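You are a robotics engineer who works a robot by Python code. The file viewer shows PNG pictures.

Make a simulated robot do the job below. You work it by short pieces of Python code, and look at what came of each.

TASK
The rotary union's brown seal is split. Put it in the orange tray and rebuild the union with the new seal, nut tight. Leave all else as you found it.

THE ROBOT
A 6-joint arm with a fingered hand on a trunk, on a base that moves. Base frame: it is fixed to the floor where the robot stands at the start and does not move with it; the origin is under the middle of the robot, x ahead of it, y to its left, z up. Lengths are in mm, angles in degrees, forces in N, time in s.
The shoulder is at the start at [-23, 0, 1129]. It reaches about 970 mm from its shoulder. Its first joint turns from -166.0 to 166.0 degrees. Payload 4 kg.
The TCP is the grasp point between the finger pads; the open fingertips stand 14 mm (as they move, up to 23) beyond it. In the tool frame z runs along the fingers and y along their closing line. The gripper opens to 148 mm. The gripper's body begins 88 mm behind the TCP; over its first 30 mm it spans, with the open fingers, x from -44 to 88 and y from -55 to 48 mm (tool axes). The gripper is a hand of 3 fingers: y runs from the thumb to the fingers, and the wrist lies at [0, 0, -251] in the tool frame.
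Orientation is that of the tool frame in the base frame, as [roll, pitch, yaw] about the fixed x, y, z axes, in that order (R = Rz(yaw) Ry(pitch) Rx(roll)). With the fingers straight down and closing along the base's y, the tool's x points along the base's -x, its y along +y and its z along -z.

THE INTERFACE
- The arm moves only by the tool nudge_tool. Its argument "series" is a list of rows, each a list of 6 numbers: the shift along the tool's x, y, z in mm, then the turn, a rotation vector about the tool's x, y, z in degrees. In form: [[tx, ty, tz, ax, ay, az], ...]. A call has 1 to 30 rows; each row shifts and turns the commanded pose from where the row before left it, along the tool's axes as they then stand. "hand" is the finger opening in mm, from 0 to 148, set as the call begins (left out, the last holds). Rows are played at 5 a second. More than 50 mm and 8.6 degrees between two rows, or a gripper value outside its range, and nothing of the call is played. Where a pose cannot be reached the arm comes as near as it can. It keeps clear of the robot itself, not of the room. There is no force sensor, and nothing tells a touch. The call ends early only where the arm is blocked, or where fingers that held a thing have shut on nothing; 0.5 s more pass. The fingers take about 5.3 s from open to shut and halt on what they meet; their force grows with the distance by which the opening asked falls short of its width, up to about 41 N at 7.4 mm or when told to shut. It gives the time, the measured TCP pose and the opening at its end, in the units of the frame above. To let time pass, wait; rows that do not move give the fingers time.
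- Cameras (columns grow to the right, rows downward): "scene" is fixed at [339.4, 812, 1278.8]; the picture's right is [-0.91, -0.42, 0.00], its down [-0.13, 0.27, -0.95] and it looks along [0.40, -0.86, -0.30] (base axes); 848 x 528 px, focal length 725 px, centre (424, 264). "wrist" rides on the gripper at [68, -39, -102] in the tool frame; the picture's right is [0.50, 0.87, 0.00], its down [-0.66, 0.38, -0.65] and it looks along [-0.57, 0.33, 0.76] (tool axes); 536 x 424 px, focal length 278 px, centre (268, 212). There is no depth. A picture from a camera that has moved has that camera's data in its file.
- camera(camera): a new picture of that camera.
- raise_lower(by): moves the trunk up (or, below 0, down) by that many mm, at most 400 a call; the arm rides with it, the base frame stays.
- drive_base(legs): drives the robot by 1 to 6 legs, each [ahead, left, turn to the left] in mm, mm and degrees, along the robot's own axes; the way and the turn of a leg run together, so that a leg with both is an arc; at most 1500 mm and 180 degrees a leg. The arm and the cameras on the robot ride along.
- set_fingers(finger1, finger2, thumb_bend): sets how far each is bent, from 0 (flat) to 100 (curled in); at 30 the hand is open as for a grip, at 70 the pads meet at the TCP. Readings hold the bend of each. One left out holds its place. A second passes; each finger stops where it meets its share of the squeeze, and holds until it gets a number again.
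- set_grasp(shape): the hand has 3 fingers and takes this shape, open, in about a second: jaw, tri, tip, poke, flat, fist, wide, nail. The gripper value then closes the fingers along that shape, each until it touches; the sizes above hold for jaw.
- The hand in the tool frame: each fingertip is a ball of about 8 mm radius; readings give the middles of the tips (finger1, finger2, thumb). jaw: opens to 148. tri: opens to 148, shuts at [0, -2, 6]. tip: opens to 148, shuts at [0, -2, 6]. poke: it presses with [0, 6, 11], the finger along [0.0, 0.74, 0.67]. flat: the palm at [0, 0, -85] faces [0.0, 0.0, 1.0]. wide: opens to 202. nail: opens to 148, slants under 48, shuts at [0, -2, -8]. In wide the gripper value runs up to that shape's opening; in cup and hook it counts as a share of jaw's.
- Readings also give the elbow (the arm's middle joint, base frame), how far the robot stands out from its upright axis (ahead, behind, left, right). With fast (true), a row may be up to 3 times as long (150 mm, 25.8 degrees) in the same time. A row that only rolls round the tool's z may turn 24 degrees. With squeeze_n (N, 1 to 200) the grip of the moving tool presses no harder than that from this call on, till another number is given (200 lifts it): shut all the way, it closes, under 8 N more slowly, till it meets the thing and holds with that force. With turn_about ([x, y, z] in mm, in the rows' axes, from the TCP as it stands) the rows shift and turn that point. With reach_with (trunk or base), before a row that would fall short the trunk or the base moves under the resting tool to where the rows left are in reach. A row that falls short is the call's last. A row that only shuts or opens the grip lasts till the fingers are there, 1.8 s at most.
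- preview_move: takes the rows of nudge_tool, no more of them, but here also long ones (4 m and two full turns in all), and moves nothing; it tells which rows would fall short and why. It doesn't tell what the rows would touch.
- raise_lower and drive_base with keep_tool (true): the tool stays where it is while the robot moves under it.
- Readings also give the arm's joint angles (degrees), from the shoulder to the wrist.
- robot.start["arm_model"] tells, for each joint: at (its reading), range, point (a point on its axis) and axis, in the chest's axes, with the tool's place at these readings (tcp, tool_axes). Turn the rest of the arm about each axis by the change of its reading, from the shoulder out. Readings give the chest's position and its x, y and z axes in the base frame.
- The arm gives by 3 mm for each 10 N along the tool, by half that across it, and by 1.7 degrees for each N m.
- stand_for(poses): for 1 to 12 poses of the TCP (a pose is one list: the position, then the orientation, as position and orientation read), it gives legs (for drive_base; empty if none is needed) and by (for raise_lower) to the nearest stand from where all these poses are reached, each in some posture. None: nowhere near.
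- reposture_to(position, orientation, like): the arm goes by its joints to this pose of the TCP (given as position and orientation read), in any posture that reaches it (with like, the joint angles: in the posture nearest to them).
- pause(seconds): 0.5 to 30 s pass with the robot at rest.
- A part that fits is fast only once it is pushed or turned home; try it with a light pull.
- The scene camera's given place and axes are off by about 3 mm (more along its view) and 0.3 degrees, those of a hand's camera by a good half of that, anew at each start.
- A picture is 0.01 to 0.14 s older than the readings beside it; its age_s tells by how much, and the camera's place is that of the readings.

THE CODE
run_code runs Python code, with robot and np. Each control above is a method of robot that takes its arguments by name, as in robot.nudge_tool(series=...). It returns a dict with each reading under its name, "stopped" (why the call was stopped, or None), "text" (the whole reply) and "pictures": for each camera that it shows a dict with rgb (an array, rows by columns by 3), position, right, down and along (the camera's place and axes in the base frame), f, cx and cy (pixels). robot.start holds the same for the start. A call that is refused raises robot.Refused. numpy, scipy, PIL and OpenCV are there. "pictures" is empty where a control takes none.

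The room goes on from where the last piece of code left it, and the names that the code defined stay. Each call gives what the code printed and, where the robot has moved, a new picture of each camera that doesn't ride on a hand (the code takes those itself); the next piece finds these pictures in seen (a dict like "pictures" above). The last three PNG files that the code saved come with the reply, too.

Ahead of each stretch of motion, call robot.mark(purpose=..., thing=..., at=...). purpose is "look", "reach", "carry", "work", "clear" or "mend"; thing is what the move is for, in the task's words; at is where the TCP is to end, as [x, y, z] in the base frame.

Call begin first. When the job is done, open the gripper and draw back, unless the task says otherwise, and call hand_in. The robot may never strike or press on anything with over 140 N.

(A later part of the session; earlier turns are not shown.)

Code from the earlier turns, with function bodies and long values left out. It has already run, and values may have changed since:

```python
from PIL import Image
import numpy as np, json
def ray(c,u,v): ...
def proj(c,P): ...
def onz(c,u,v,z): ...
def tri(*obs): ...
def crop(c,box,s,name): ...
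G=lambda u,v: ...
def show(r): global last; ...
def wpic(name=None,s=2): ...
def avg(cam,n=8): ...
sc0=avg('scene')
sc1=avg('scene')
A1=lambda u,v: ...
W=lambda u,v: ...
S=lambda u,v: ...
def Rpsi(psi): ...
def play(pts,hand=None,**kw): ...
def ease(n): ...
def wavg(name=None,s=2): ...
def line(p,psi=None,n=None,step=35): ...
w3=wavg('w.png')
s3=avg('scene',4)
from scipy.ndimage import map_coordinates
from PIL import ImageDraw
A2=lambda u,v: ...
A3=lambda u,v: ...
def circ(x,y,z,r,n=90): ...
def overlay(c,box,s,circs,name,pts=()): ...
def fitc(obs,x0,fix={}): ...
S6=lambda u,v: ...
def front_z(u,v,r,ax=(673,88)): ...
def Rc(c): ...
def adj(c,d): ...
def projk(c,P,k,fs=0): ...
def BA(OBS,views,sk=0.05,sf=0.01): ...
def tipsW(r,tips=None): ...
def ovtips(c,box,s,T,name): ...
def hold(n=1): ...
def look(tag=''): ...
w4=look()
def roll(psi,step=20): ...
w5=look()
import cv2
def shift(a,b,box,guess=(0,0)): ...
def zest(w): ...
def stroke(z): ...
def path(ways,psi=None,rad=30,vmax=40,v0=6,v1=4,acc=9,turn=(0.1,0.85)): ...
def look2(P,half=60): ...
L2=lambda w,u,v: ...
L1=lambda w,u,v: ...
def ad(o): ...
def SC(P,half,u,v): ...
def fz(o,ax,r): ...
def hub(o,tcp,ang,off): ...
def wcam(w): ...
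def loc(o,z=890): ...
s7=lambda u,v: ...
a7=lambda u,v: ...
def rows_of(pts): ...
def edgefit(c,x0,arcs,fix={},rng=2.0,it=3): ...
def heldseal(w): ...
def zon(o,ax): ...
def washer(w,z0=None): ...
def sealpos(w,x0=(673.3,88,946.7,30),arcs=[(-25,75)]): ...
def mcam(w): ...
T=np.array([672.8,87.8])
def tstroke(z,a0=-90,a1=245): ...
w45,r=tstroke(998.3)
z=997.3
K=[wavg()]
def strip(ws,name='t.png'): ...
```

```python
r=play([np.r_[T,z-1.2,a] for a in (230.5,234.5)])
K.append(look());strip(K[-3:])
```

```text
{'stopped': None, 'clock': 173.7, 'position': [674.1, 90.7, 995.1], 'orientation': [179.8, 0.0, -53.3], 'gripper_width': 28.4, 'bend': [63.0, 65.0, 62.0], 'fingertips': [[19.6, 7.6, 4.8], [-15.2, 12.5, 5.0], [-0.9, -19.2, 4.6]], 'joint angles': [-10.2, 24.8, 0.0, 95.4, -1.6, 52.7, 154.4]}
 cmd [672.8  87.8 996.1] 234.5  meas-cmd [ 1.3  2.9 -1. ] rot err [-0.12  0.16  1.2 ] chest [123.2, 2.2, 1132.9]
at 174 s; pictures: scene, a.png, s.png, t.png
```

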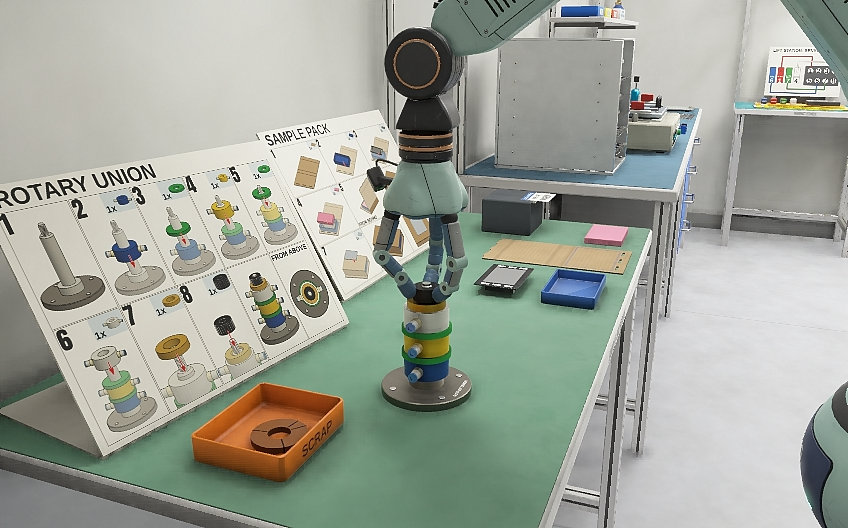

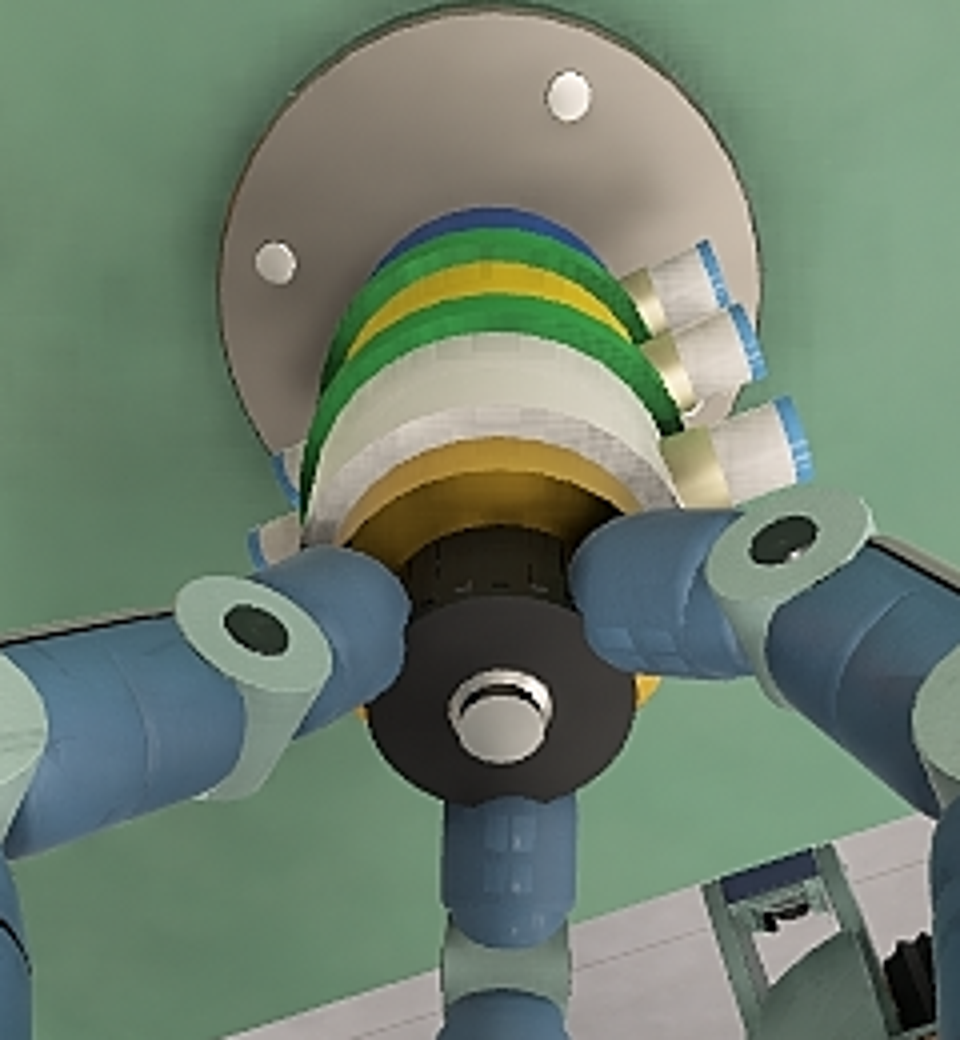

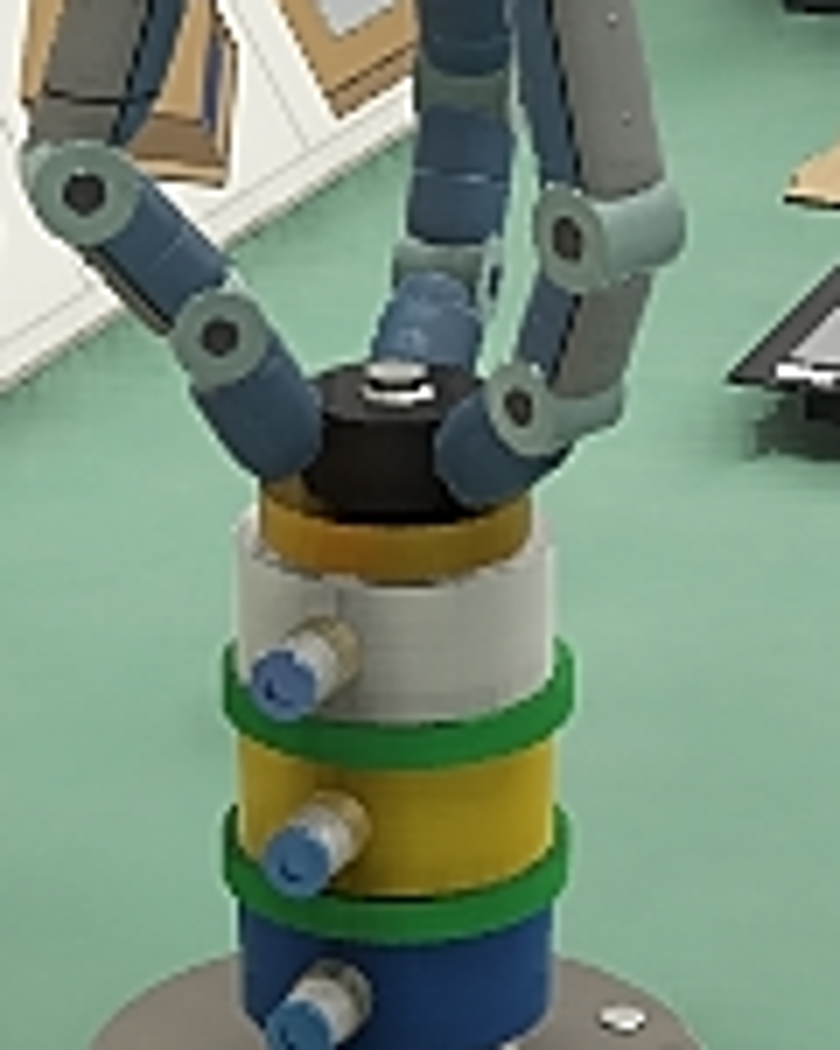

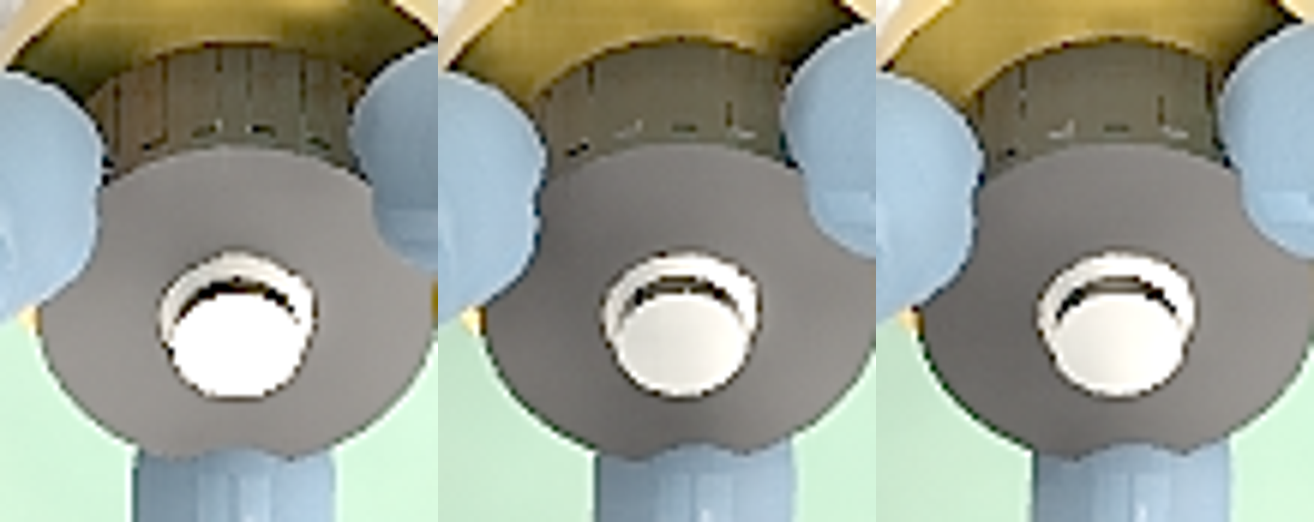

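```python
def nutdepth(w,ctr):
    c,R=mcam(w)
    S0=onz(*L1(c,*ctr),998.5)
    s=edgefit(c,[*S0,4.9],[(70,290)],{'z':998.5,'r':4.95},rng=1.5,it=4)
    n=edgefit(c,[*s[0][:2],995.6,16],[(100,140),(220,260)],{'z':995.6,'r':15.96},rng=2.5,it=4)
    h=edgefit(c,[*s[0][:2],995.6,6],[(-70,70)],{'z':995.6,'r':6.0},rng=1.2,it=4)
    e=c['position'][:2]-s[0][:2];k=(c['position'][2]-995.6)/np.linalg.norm(e);e/=np.linalg.norm(e)
    return round(-(n[0][:2]-s[0][:2])@e*k,2),round(-(h[0][:2]-s[0][:2])@e*k,2),s[1],n[1],h[1]
print('start',nutdepth(w4,(487,744)),'120 off',nutdepth(w5,(488,740)),'1340',nutdepth(w45,(487,738)))
for w,ct in zip(K,[(499,732),(497,732),(496,733),(496,733),(497,732),(499,731),(498,730),(503,730),(501,730)]):print(w['cmd'][1],nutdepth(w,ct))
```

```text
start (np.float64(-0.03), np.float64(-1.09), 0.12, 0.1, 0.11) 120 off (np.float64(0.69), np.float64(-0.66), 0.13, 0.1, 0.08) 1340 (np.float64(0.51), np.float64(-0.7), 0.12, 0.1, 0.08)
45.0 (np.float64(0.54), np.float64(-0.77), 0.12, 0.1, 0.13)
125.0 (np.float64(-0.07), np.float64(-0.79), 0.11, 0.05, 0.07)
152.0 (np.float64(-0.29), np.float64(-0.65), 0.11, 0.05, 0.05)
166.0 (np.float64(-0.26), np.float64(-0.78), 0.13, 0.05, 0.06)
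173.5 (np.float64(-0.41), np.float64(-0.79), 0.13, 0.05, 0.05)
196.0 (np.float64(-0.68), np.float64(-0.93), 0.1, 0.04, 0.06)
204.0 (np.float64(-0.53), np.float64(-1.01), 0.12, 0.04, 0.11)
226.5 (np.float64(-0.56), np.float64(-0.99), 0.13, 0.04, 0.09)
234.5 (np.float64(-0.63), np.float64(-0.97), 0.13, 0.05, 0.07)
at 174 s; pictures: none, as the robot has not moved
```

```python
r=play([np.r_[T,z-1.2,a] for a in (239,243.5,247)])
K.append(look());strip(K[-3:])
```

```text
{'stopped': None, 'clock': 174.8, 'position': [683.9, 74.4, 994.0], 'orientation': [-179.4, -0.5, -66.6], 'gripper_width': 21.9, 'bend': [73.0, 76.0, 66.0], 'fingertips': [[1.9, 6.3, 0.5], [-7.1, -15.6, -6.0], [0.1, -3.5, -3.7]], 'joint angles': [-9.1, 25.0, 0.0, 95.0, -2.2, 51.9, 166.9]}
 cmd [672.8  87.8 996.1] 247.0  meas-cmd [ 11.1 -13.4  -2.1] rot err [-0.22 -0.75  0.4 ] chest [127.6, -4.5, 1133.3]
at 175 s; pictures: scene, a.png, s.png, t.png
```

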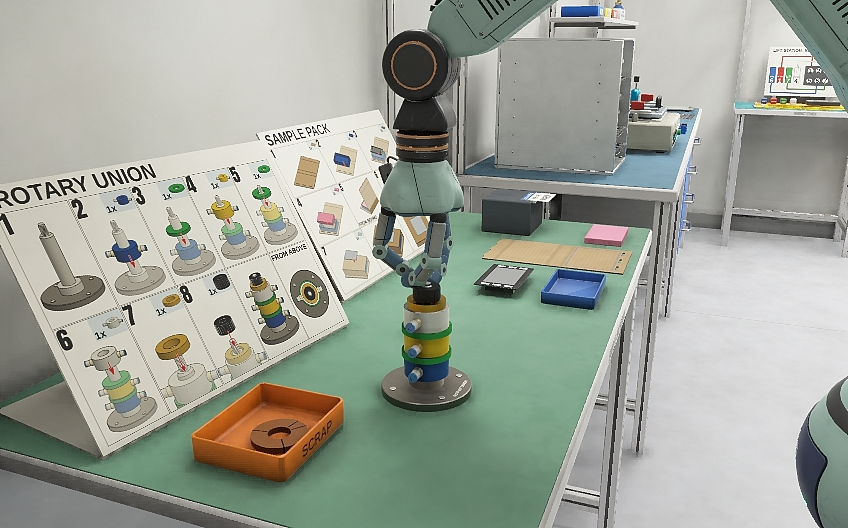

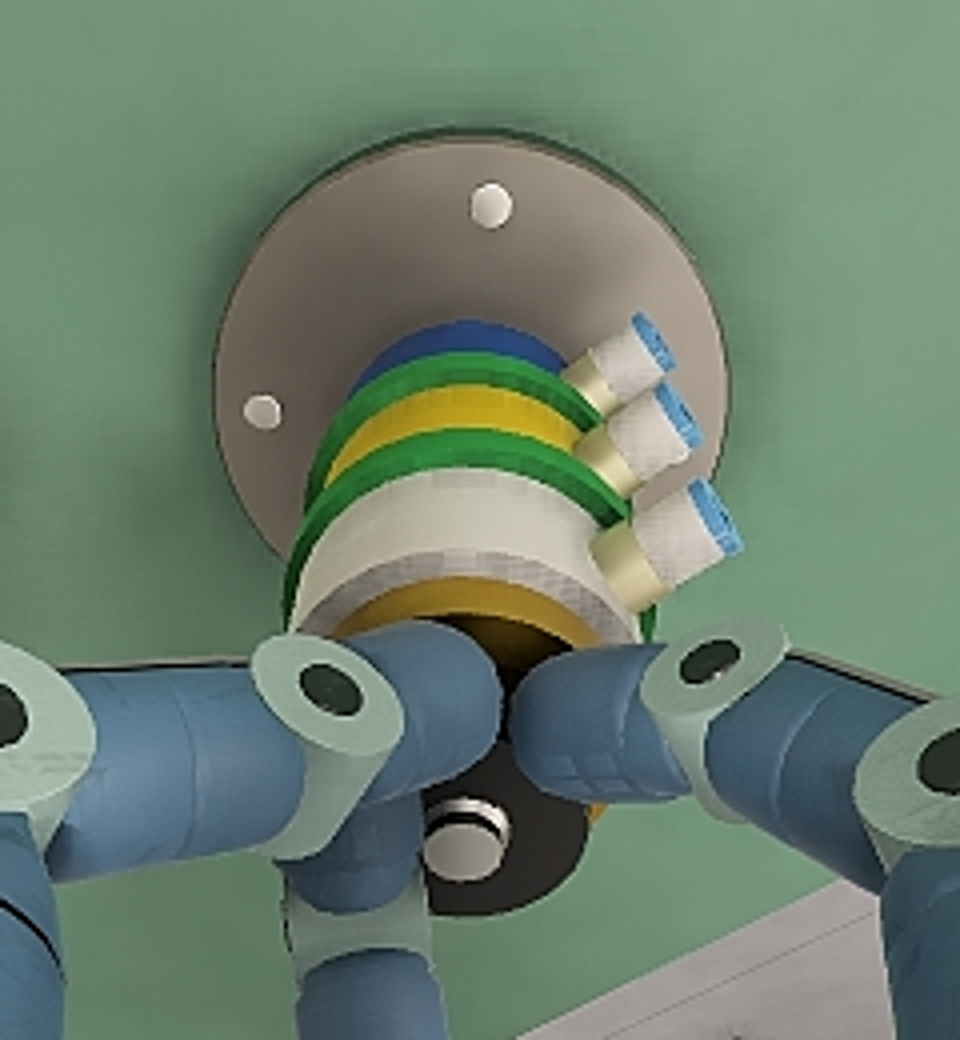

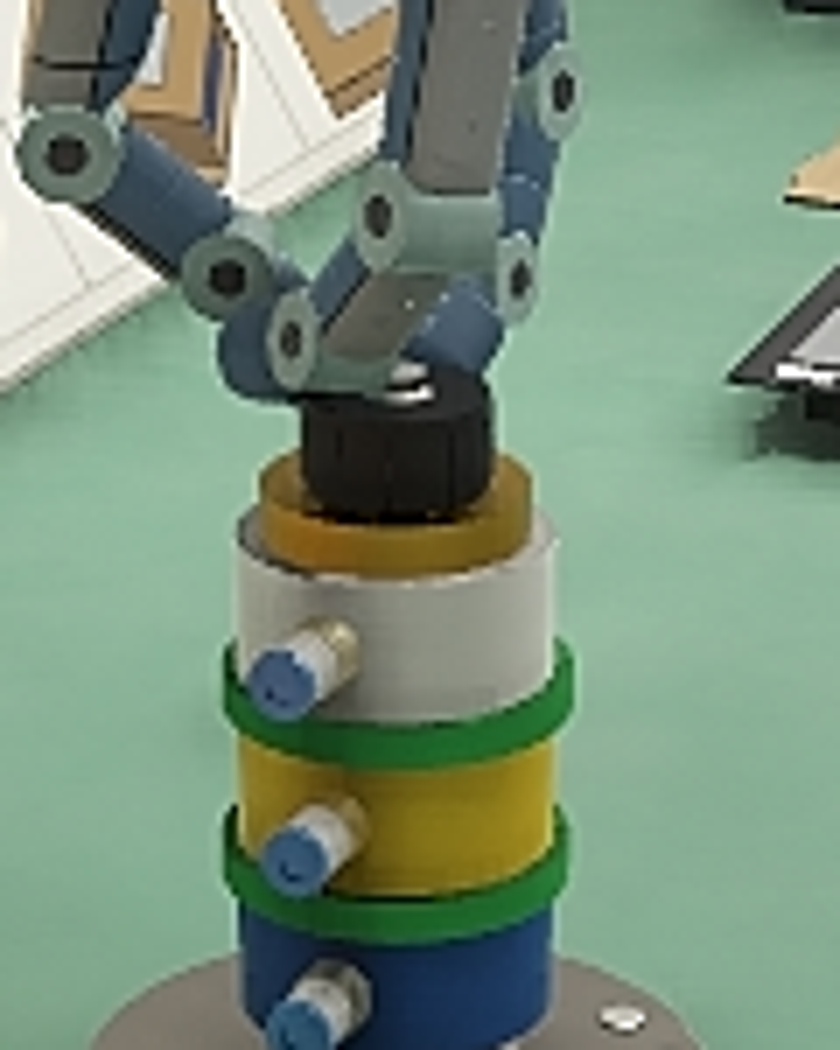

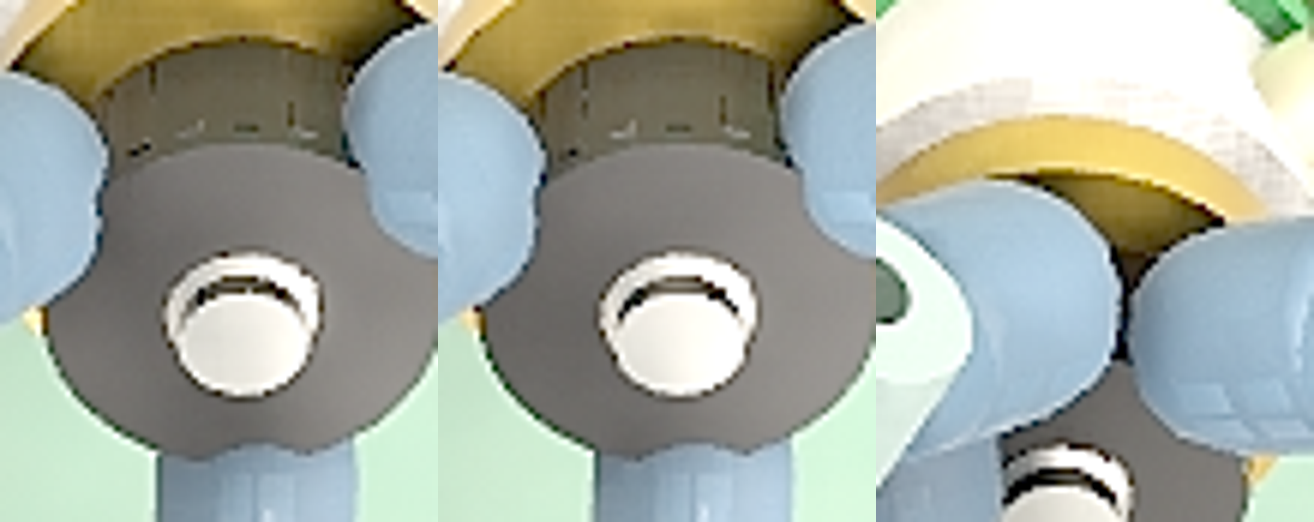

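```python
robot.mark(purpose='clear',thing='nut of the rotary union',at=[*map(float,T),1024])
r=play([np.r_[T,zz,247] for zz in (998,1001,1004,1008,1013,1019,1024)],hand=70)
print(r['text'])
w50=look();wavg('w.png')
```

```text
{'stopped': None, 'clock': 176.6, 'position': [673.7, 87.5, 1024.0], 'orientation': [-179.8, -0.2, -66.8], 'gripper_width': 69.6, 'bend': [51.0, 51.0, 51.0], 'fingertips': [[36.9, 22.0, 5.6], [-37.1, 21.8, 6.3], [0.5, -42.8, 5.5]], 'joint angles': [-10.1, 22.4, 0.0, 94.0, -1.8, 56.2, 167.8]}
 cmd [ 672.8   87.8 1024. ] 247.0  meas-cmd [ 0.9 -0.3  0. ] rot err [-0.11 -0.26  0.2 ] chest [123.7, 0.7, 1132.6]
clock: 176.6
position: [673.7, 87.5, 1024.0]
orientation: [-179.8, -0.2, -66.8]
gripper_width: 69.6
shape: jaw
bend: [51.0, 51.0, 51.0]
fingertips: [[36.9, 22.0, 5.6], [-37.1, 21.8, 6.3], [0.5, -42.8, 5.5]]
joint angles: [-10.1, 22.4, 0.0, 94.0, -1.8, 56.2, 167.8]
elbow: [368.7, 33.1, 1432.4]
joints allow a turn about the tool's z of: [0.0, -340.0]
trunk travel left (down, up): [-278.0, 39.0]
robot x, y, heading: [176.7, -0.4, 0.1]
stands out: [586.0, 276.0, 352.0, 260.0]
chest position: [123.7, 0.7, 1132.6]
chest axes: [[0.9917, 0.0, -0.1289], [0.0, 1.0, 0.0], [0.1289, 0.0, 0.9917]]
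at 177 s; pictures: scene, a.png, s.png, w.png
```

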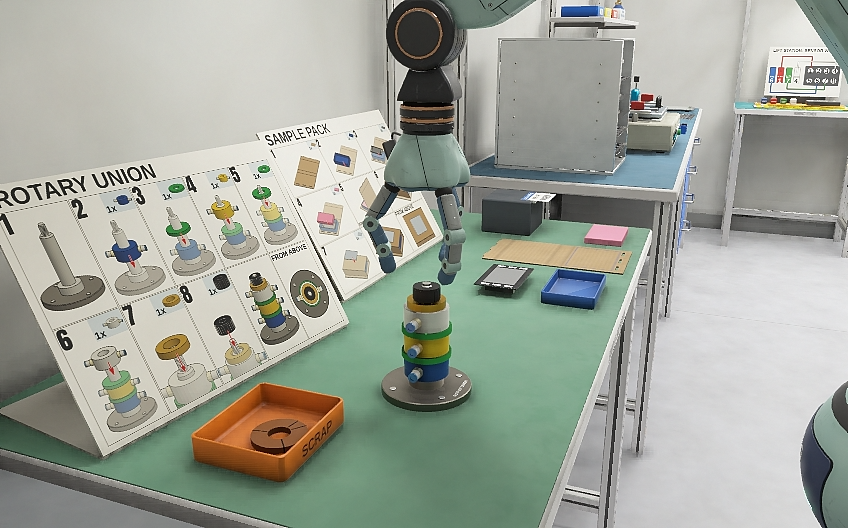

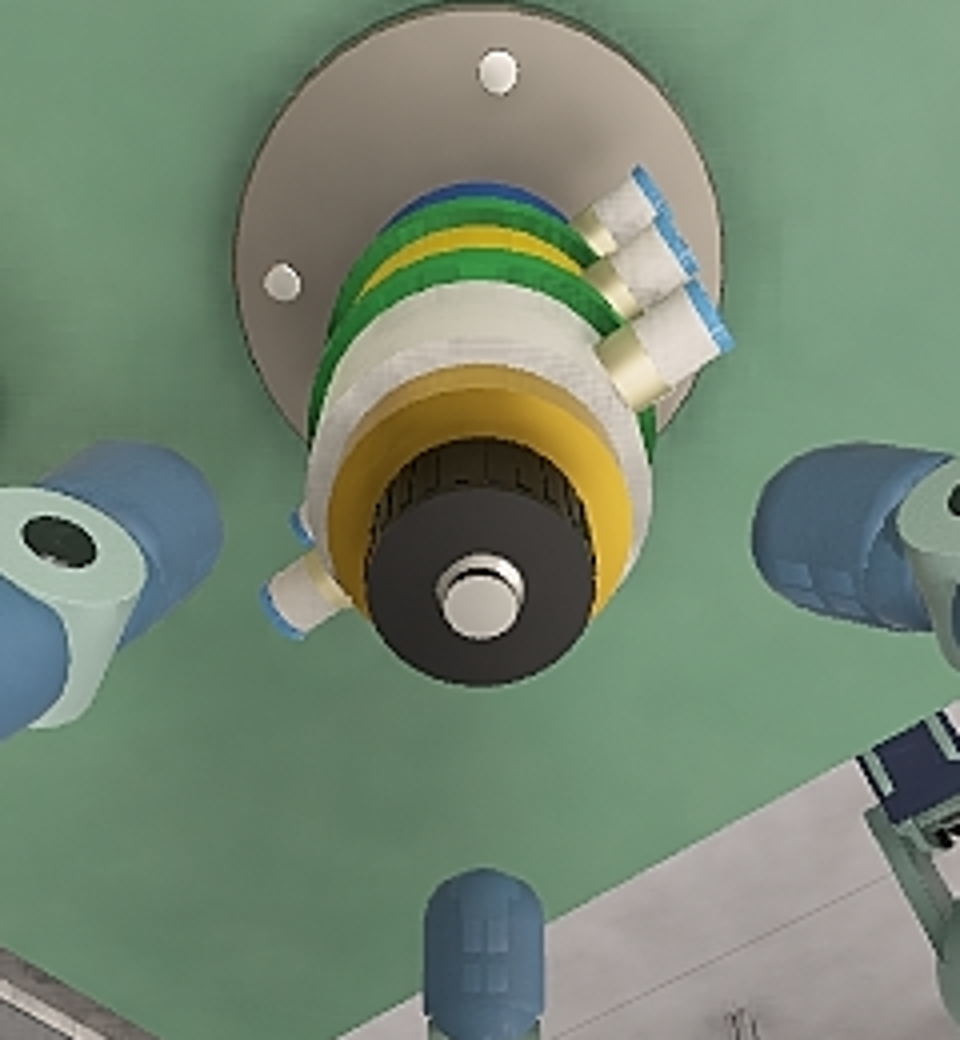

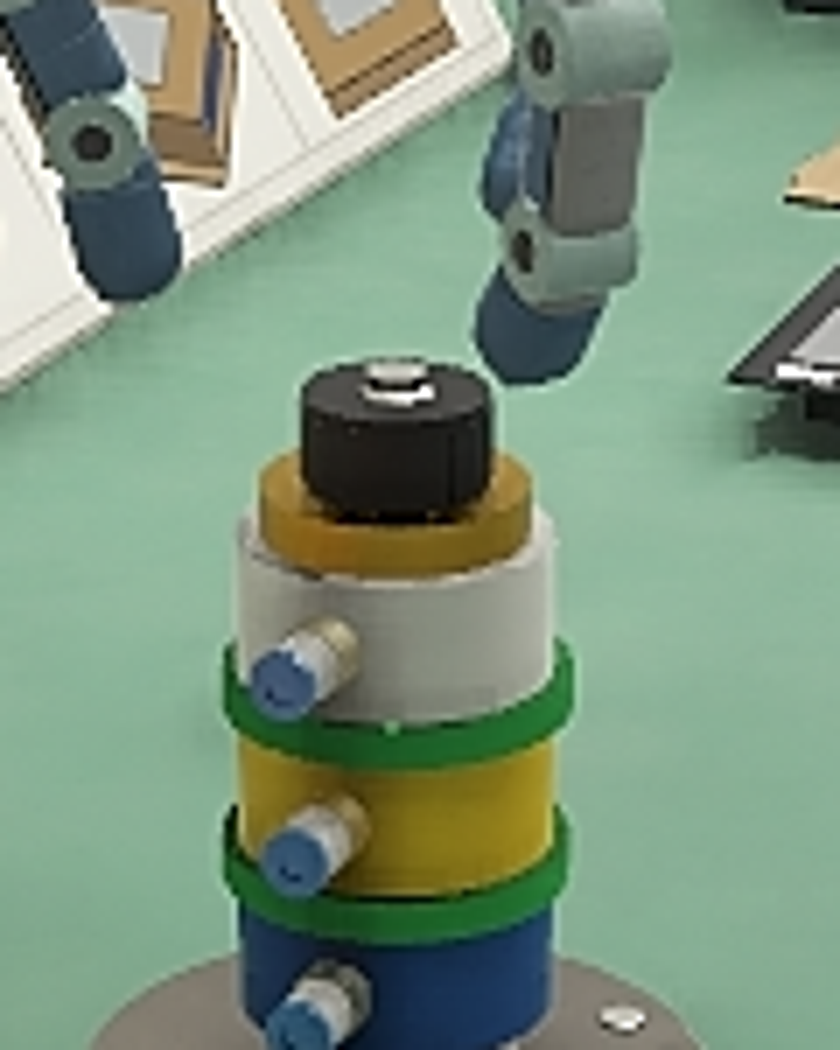

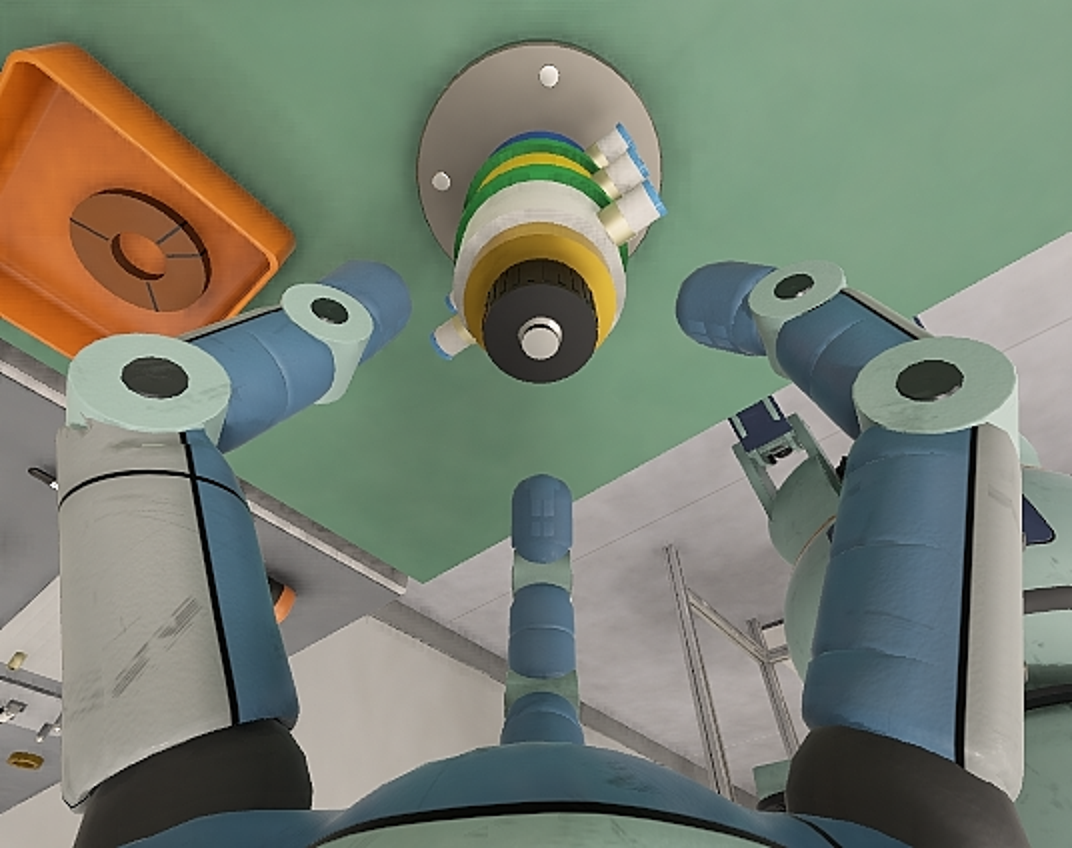

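```python
print('start w3',nutdepth(w3,((190+486/6-150)*4,(1041/6-20)*4)),'now',nutdepth(w50,(481,607)))
def nd2(w,ctr):
    c,R=mcam(w);S0=onz(*L1(c,*ctr),998.5)
    s=edgefit(c,[*S0,4.9],[(80,280)],{'z':998.5,'r':4.95},rng=1.5,it=4)
    n=edgefit(c,[*s[0][:2],995.6,16],[(115,245)],{'z':995.6,'r':15.96},rng=2.5,it=4)
    nb=edgefit(c,[*s[0][:2],979.8,16],[(-50,50)],{'z':979.8,'r':15.96},rng=2.5,it=4)
    wa=edgefit(c,[*s[0][:2],971.7,22.3],[(-50,50)],{'z':971.7,'r':22.3},rng=2.5,it=4)
    e=c['position'][:2]-s[0][:2];k=(c['position'][2]-995.6)/np.linalg.norm(e);e/=np.linalg.norm(e)
    return [round(float(-(q[0][:2]-s[0][:2])@e*k),2) for q in (n,nb,wa)]
print(nd2(w3,((190+486/6-150)*4,(1041/6-20)*4)),nd2(w50,(481,607)))
sN=avg('scene',8)
ss=(sc0,s3,K[-2]['scene'],K[-1]['scene'],sN)
for s in ss: print(shift(sc0,s,(418,286,429,301)),shift(sc0,s,(385,385,470,412)))
ims=[Image.fromarray(np.clip((s['rgbf'][276:316,408:446]/255)**.6*255,0,255).astype(np.uint8)).resize((38*8,40*8),Image.NEAREST) for s in ss]
C=Image.new('RGB',(ims[0].width*len(ims),ims[0].height))
for i,m in enumerate(ims):C.paste(m,(i*m.width,0))
C.save('t.png')
ims=[Image.fromarray(np.clip((s['rgbf'][105:200,228:314]/255)**.6*255,0,255).astype(np.uint8)).resize((86*8,95*8),Image.BICUBIC) for s in (w3,w50)]
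C=Image.new('RGB',(ims[0].width*len(ims),ims[0].height))
for i,m in enumerate(ims):C.paste(m,(i*m.width,0))
C.save('a.png')
```

```text
start w3 (np.float64(-0.4), np.float64(-0.82), 0.11, 0.06, 0.06) now (np.float64(-0.87), np.float64(-1.0), 0.1, 0.05, 0.06)
[-0.44, -0.76, -2.48] [-0.82, -0.61, -2.23]
[0. 0.] [0. 0.]
[-0.22 -0.13] [-0.    0.03]
[ 0.07 -0.08] [0.   0.02]
[ 2.67 -0.39] [-0.03  0.03]
[-0.1  -0.04] [0.02 0.03]
at 177 s; pictures: t.png, a.png
```

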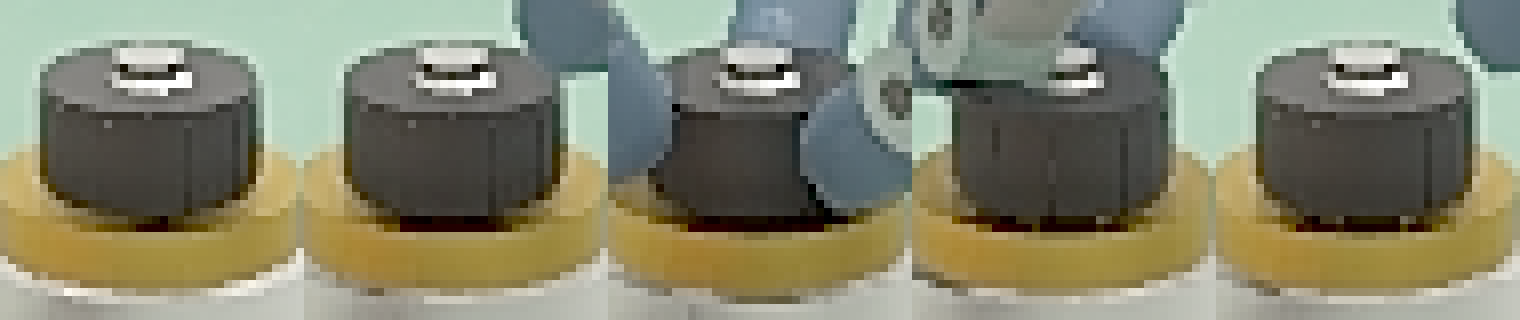

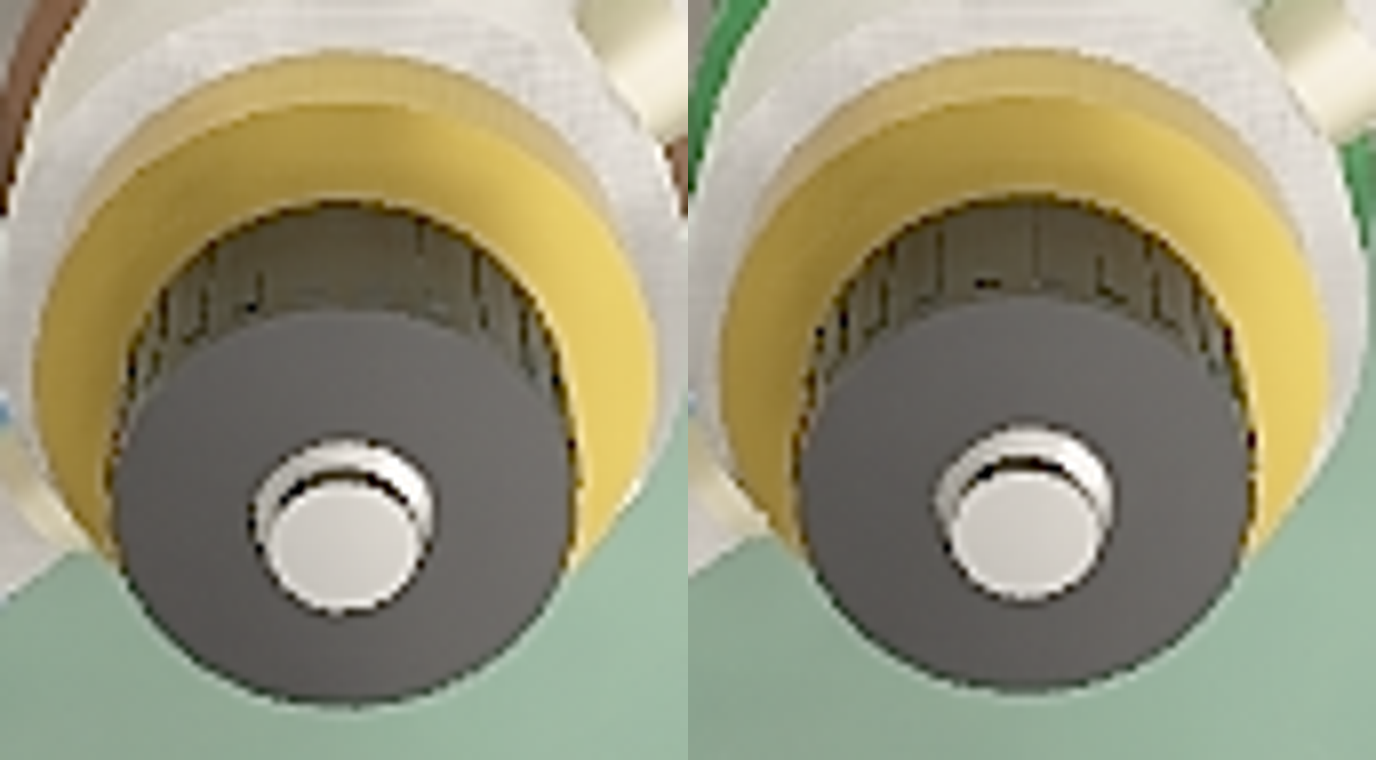

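```python
np.set_printoptions(linewidth=220)
for n,s in (('start',sc0),('now',sN)):
    g=s['rgbf'][279:306,411:443,1];print(n);print(g.round().astype(int))
def cover(s):
    g=s['rgbf'][...,1];out=[]
    for x in list(range(414,421))+list(range(433,439)):
        col=g[277:287,x];bg=col[:2].mean();fg=g[287,418];out.append(np.clip((bg-col)/(bg-fg),0,1).sum())
    return np.array(out)
print(cover(sc0),cover(sN),(cover(sc0)-cover(sN)).mean()*1.17,(cover(sc1)-cover(sN)).mean()*1.17,(cover(s3)-cover(sN))[:7].mean()*1.17)
d=np.abs(cv2.GaussianBlur(sN['rgbf'],(0,0),.7)-cv2.GaussianBlur(sc0['rgbf'],(0,0),.7)).max(2)
Image.fromarray(np.clip(d*4,0,255).astype(np.uint8)).save('t.png')
```

```text
start
[[187 187 187 187 187 187 187 186 186 188 190 188 189 188 189 190 191 190 188 188 189 190 190 189 188 188 188 188 188 188 188 188]
 [187 187 187 188 187 188 189 190 192 195 198 202 204 199 196 197 199 200 203 204 203 197 194 192 191 189 189 189 188 188 188 188]
 [188 188 188 190 192 197 202 210 191 171 149 115  84 120 153 121 119 124  85  94 101 176 195 214 206 199 194 191 190 188 190 190]
 [188 188 191 198 211 174 118  69  71  73  68 148 218 201 198 199 200 203 216 181  64  71  69  66 110 177 193 205 195 190 190 190]
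 [188 193 203 175  66  76  80  87  87  86  79 126 217 216 207 206 206 213 233 165  70  82  84  84  82  76  70 108 211 194 190 189]
 [190 200 140  73  83  87  88  88  86  84  82  52   3  89 124 116 121 108   1  18  50  76  86  87  88  89  87  76 129 204 190 190]
 [189 208  69  84  88  88  87  87  87  84 102 160  39  29  30  12  25  24  22 255 234  64  84  87  88  88  89  86  70 191 191 188]
 [192 194  80  89  88  88  87  87  86  86  58 177 232 226 255 255 255 255 255 255 249  62  83  87  88  88  89  91  80 153 197 187]
 [195 168  56  77  98  91  88  88  86  86  82  68  53 122 147 128 160 233  41  47  58  73  85  88  89  91  96 102  59 124 203 190]
 [196 174  46  32  46  92 102  98  93  90  82  75  76  68  61  62  59  62  70  77  76  85  87  93 103  92  62  26  59 120 206 190]
 [196 175  36  36  58  21  18  44  60  88  84  92  91  93  88  84  84  84  90  94  81  83  74  54  18  20  29  39  29 117 206 190]
 [195 177  36  41  32  32  31  30  24  19  18  16  18  18  16  41  17  16  19  18  20  21  21  25  31  33  28  40  29 108 208 190]
 [196 180  35  42  36  32  33  30  31  28  68  27  29  29  27  26  28  28  29  30  40  31  29  32  30  34  22  39  30 113 210 192]
 [196 177  34  43  35  35  33  34  32  28  29  28  30  29  28  28  30  30  29  31  23  32  31  32  32  34  21  43  27  80 212 189]
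 [194 175  33  39  34  34  32  33  34  30  31  30  30  29  28  28  28  30  30  32  24  32  31  32  32  34  20  42  19  82 212 189]
 [177 141  30  36  34  34  32  33  32  31  31  30  30  29  29  28  28  30  30  31  24  33  30  30  31  34  23  41  16  59 186 184]
 [153 137  29  36  31  32  32  32  31  31  29  29  29  28  28  28  28  30  30  31  24  32  31  31  29  33  23  39  15  89 172 151]
 [154 138  25  35  30  32  31  31  30  30  29  29  29  28  28  28  28  29  28  28  25  30  30  29  28  29  22  38  17  82 165 149]
 [150 133  22  31  29  30  29  28  29  27  27  28  28  27  28  27  27  28  27  28  24  29  29  28  27  27  18  36  12 103 158 146]
 [144 168  40  26  28  27  25  26  27  26  27  26  26  25  25  25  26  26  27  29  22  26  27  26  25  27  16  26  11 160 147 142]
 [136 146 104  21  24  25  26  26  27  24  24  25  24  24  24  24  24  25  25  26  21  27  23  29  23  28  14  20  65 139 139 139]
 [133 139 126  78  10  16  20  26  26  23  23  24  23  24  23  23  24  25  24  26  15  26  25  27  23  20   5  38 115 128 137 137]
 [133 135 109 117 101  42   8  13  19  18  20  23  23  22  23  22  24  24  24  25  15  23  19  18  10  51  74 116 111 128 132 137]
 [129 130 111 104 109  87  79  68  41  25  26  17  18  20  21  24  25  26  24  22  10  24  40  45  64  73  82  83 110 143 143 131]
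 [101 101 102  94  85  76  60  60  61  53  42  40  39  21  20  13   6   0  17  19  33  37  47  49  50  64  73  91  88  90  92 101]
 [105 103  98 100 102 103  82  60  58  39  33  27  25  15   1   0   0   0   7  10  22  28  32  56  77  73  96  94  95  97 101 106]
 [103 102  98 100  96  97  99 103 105 108 111  98 100 106 107 109 111 111 110 109 106 120 113 109 106  98  95  94  95  98 102 105]]
now
[[188 188 188 187 188 188 186 188 187 187 188 188 188 190 189 190 190 190 188 190 190 189 189 189 188 191 218  52  63  69  68  66]
 [188 188 188 188 188 188 188 189 191 194 196 200 199 198 196 195 198 202 204 199 194 193 193 192 191 189 202 145  54  68  67  66]
 [188 188 188 190 192 196 201 210 215 195 167 136 140 113 145 146 113 118  79 138 197 196 194 211 205 199 196 222  51  59  67  66]
 [188 188 191 198 212 171 159  58  63  64  56 135 205 191 190 189 191 196 205 168  46  58  56 111 101 189 215 214 162  49  62  64]
 [188 192 202 174  61  66  70  80  80  80  74 121 207 208 199 197 198 206 227 157  60  73  74  71  71  64  55 170 227 153  52  62]
 [190 199 174  67  75  80  80  81  79  78  73  48   2  85 118 110 116 104   1  15  53  67  78  79  80  79  75  64 129 230 115  43]
 [189 211  56  74  79  80  79  79  78  76 110 158  37  33  32  13  25  25  21 255 193  55  77  78  80  80  80  76  59 196 216 158]
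 [192 194  65  78  80  80  79  80  79  78  49 172 221 208 242 245 255 255 255 255 236  56  74  79  79  79  80  79  68 169 200 198]
 [196 166  67  84  87  83  78  78  77  77  75  51  82 105 120 168 183 200  49  39  49  63  76  79  79  81  85  91  60 129 205 191]
 [196 175  49  35  57  81  90  84  82  76  78  61  61  55  49  45  45  49  56  66  69  71  76  80  89  93  71  27  54 112 208 191]
 [196 176  42  38  33  21  43  36  81  74  87  83  77  74  71  71  70  70  76  77  79  86  62  56  39  19  28  36  32 120 208 190]
 [193 178  32  40  56  31  30  30  21  20  19  16  37  33  34  32  32  32  35  18  18  20  21  27  29  29  52  39  25 122 209 193]
 [196 179  34  41  34  32  30  31  28  55  28  27  24  25  24  24  23  24  25  27  27  29  30  31  32  30  33  42  25 123 210 192]
 [196 179  34  42  38  35  34  35  29  28  26  28  27  27  27  26  27  28  28  29  29  28  31  20  33  32  32  42  26 121 205 189]
 [194 180  34  41  37  35  32  33  31  30  30  28  28  28  28  27  27  28  28  29  28  29  32  22  34  35  32  42  26 120 205 189]
 [173 126  27  40  34  34  32  32  31  30  30  29  29  28  28  26  28  27  29  28  28  30  32  23  34  33  31  42  25  91 181 182]
 [142 132  28  37  34  31  31  31  30  30  28  27  28  27  27  27  27  28  28  29  28  29  32  20  31  32  30  39  23 102 152 137]
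 [143 132  27  35  34  32  30  30  30  28  28  28  27  26  27  26  27  26  28  28  29  28  30  19  31  32  29  38  29 103 154 139]
 [139 123  22  34  32  29  29  29  28  28  26  26  26  25  25  25  26  26  27  26  27  28  29  18  29  29  28  37  24  94 147 137]
 [134 156  45  29  30  26  26  26  26  25  25  24  25  24  24  24  24  25  25  25  25  26  28  17  28  28  27  32  22 147 138 132]
 [124 142 104  25  28  27  24  26  24  24  23  23  23  22  22  22  22  23  23  23  23  24  26  15  27  26  27  28  38 137 128 126]
 [122 129  96  40  18  21  23  28  24  22  22  22  22  22  22  22  22  23  23  23  24  24  26  12  28  24  22  20  93 109 127 127]
 [121 124  91  92  60  31  17  22  24  22  24  22  22  21  21  21  21  22  22  22  23  22  25   8  22  16  44  53 106 108 123 124]
 [119 115  92  87  93  42  40  19  27  21  21  21  21  21  23  25  22  23  24  23  19  19  22  17  26  46  73  94  97 111 133 122]
 [111 100  78  70  56  29  29  25   1   0  19  20  36   1   5   7   7   7   5   1  61  38  10  25  32  35  57  87 100  89  91  97]
 [104 107 105 104 107  70  42   0   5   0   0   0   4   0   0   0   0   0   0   0  21   0   0   9  43  74  67  96  92  92  99 100]
 [102 101  98 101 103 102 108 115 117 100 100 104  80  84  69  72  70  89  89  86 107 102 120 114 107 101  96  93  92  94  98 100]]
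[3.09 3.99 4.11 4.7  5.01 5.   5.16 5.   5.01 4.77 4.09 3.99 3.79] [3.12 3.98 4.09 4.23 4.93 4.97 4.99 5.   4.68 4.74 4.15 4.05 6.34] -0.1401314952337948 -0.1410608250340482 0.018700477705037532
at 177 s; pictures: t.png
```

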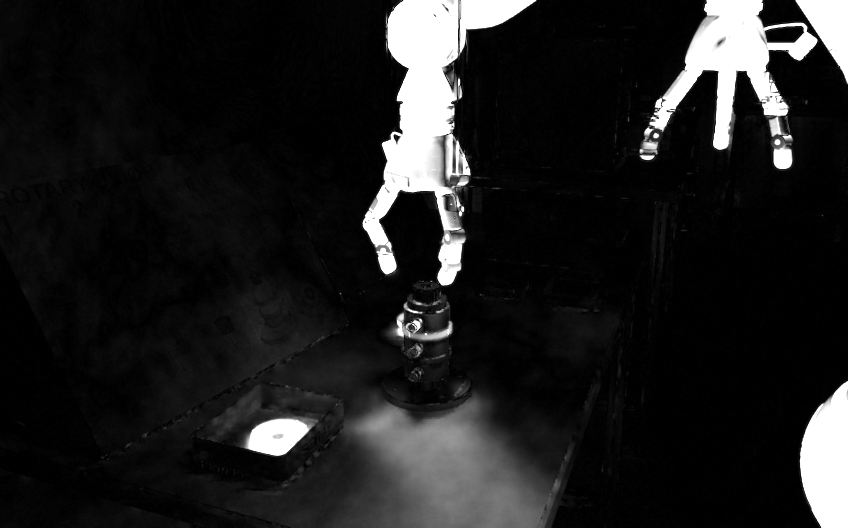

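```python
for n,s in (('start',sc0),('196',K[-5]['scene']),('204',K[-4]['scene']),('226',K[-3]['scene']),('234',K[-2]['scene']),('now',sN)):
    print(n);print(s['rgbf'][289:292,419:435,1].round().astype(int))
```

```text
start
[[60 88 84 92 91 93 88 84 84 84 90 94 81 83 74 54]
 [24 19 18 16 18 18 16 41 17 16 19 18 20 21 21 25]
 [31 28 68 27 29 29 27 26 28 28 29 30 40 31 29 32]]
196
[[ 76  81 107  92  50  57  57  53  55  57  63  69  77  66  58  53]
 [ 75  80  91 141   7  20  26  26  29  29  34  16  17  13  15  13]
 [ 74  78  82 118  78   7  20  22  20  21  25  26  27  30  48  19]]
204
[[105 102  34  53  57  58  53  45  51  60  63  67  66  68  60  51]
 [ 93 126   1   5  27  26  29  24  31  31  34  17  18  16  15  13]
 [ 83 107  84   9  18  18  20  22  23  24  24  26  27  24  23  21]]
226
[[69 63 71 64 59 55 54 53 59 53 63 59 68 61 49 29]
 [ 9 10  9 32 31 30 30 29 29 28 29 27 11 12  3 34]
 [15 50 13 19 24 25 24 25 24 23 21 21 21 18  6 81]]
234
[[73 69 79 69 64 60 58 62 60 61 68 59 65 62 50 90]
 [13 12 11 35 33 30 30 29 28 26 31 30  9  0 70 75]
 [21 21 22 23 22 22 25 25 22 20 19 19 12 46 82 69]]
now
[[81 74 87 83 77 74 71 71 70 70 76 77 79 86 62 56]
 [21 20 19 16 37 33 34 32 32 32 35 18 18 20 21 27]
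 [28 55 28 27 24 25 24 24 23 24 25 27 27 29 30 31]]
at 177 s; pictures: none, as the robot has not moved
```

```python
def unwrap(w,ctr):
    c,R=mcam(w);S0=onz(*L1(c,*ctr),998.5)
    n=edgefit(c,[*S0[:2],995.5,16],[(-30,30),(100,140),(220,260)],{'z':995.5,'r':15.96},rng=2.0,it=4)[0]
    a0=np.degrees(np.arctan2(c['position'][1]-n[1],c['position'][0]-n[0]))
    A=np.arange(-100,70,0.2);Z=np.arange(996,979,-0.12)
    P=np.stack([n[0]+15.96*np.cos(np.radians(A))[None]+0*Z[:,None],n[1]+15.96*np.sin(np.radians(A))[None]+0*Z[:,None],Z[:,None]+0*A[None]],-1)
    q=proj(c,P)-.5;I=map_coordinates(w['rgbf'].mean(2),[q[...,1],q[...,0]],order=1);I[:,np.abs(A-a0)>62]=0
    return np.clip(I*4,0,255)
U=[unwrap(w4,(487,744)),unwrap(K[-5],(499,731)),unwrap(K[-4],(498,730)),unwrap(K[-3],(503,730)),unwrap(K[-2],(501,730)),unwrap(w50,(481,607))]
im=Image.fromarray(np.vstack(U).astype(np.uint8)).convert('RGB').resize((1700,1000));d=ImageDraw.Draw(im)
for a in range(-90,70,15): d.line([(a+100)*10,0,(a+100)*10,1000],fill=(255,0,0));d.text(((a+100)*10+2,2),str(a),fill=(255,255,0))
im.save('t.png')
```

```text
at 177 s; pictures: t.png
```

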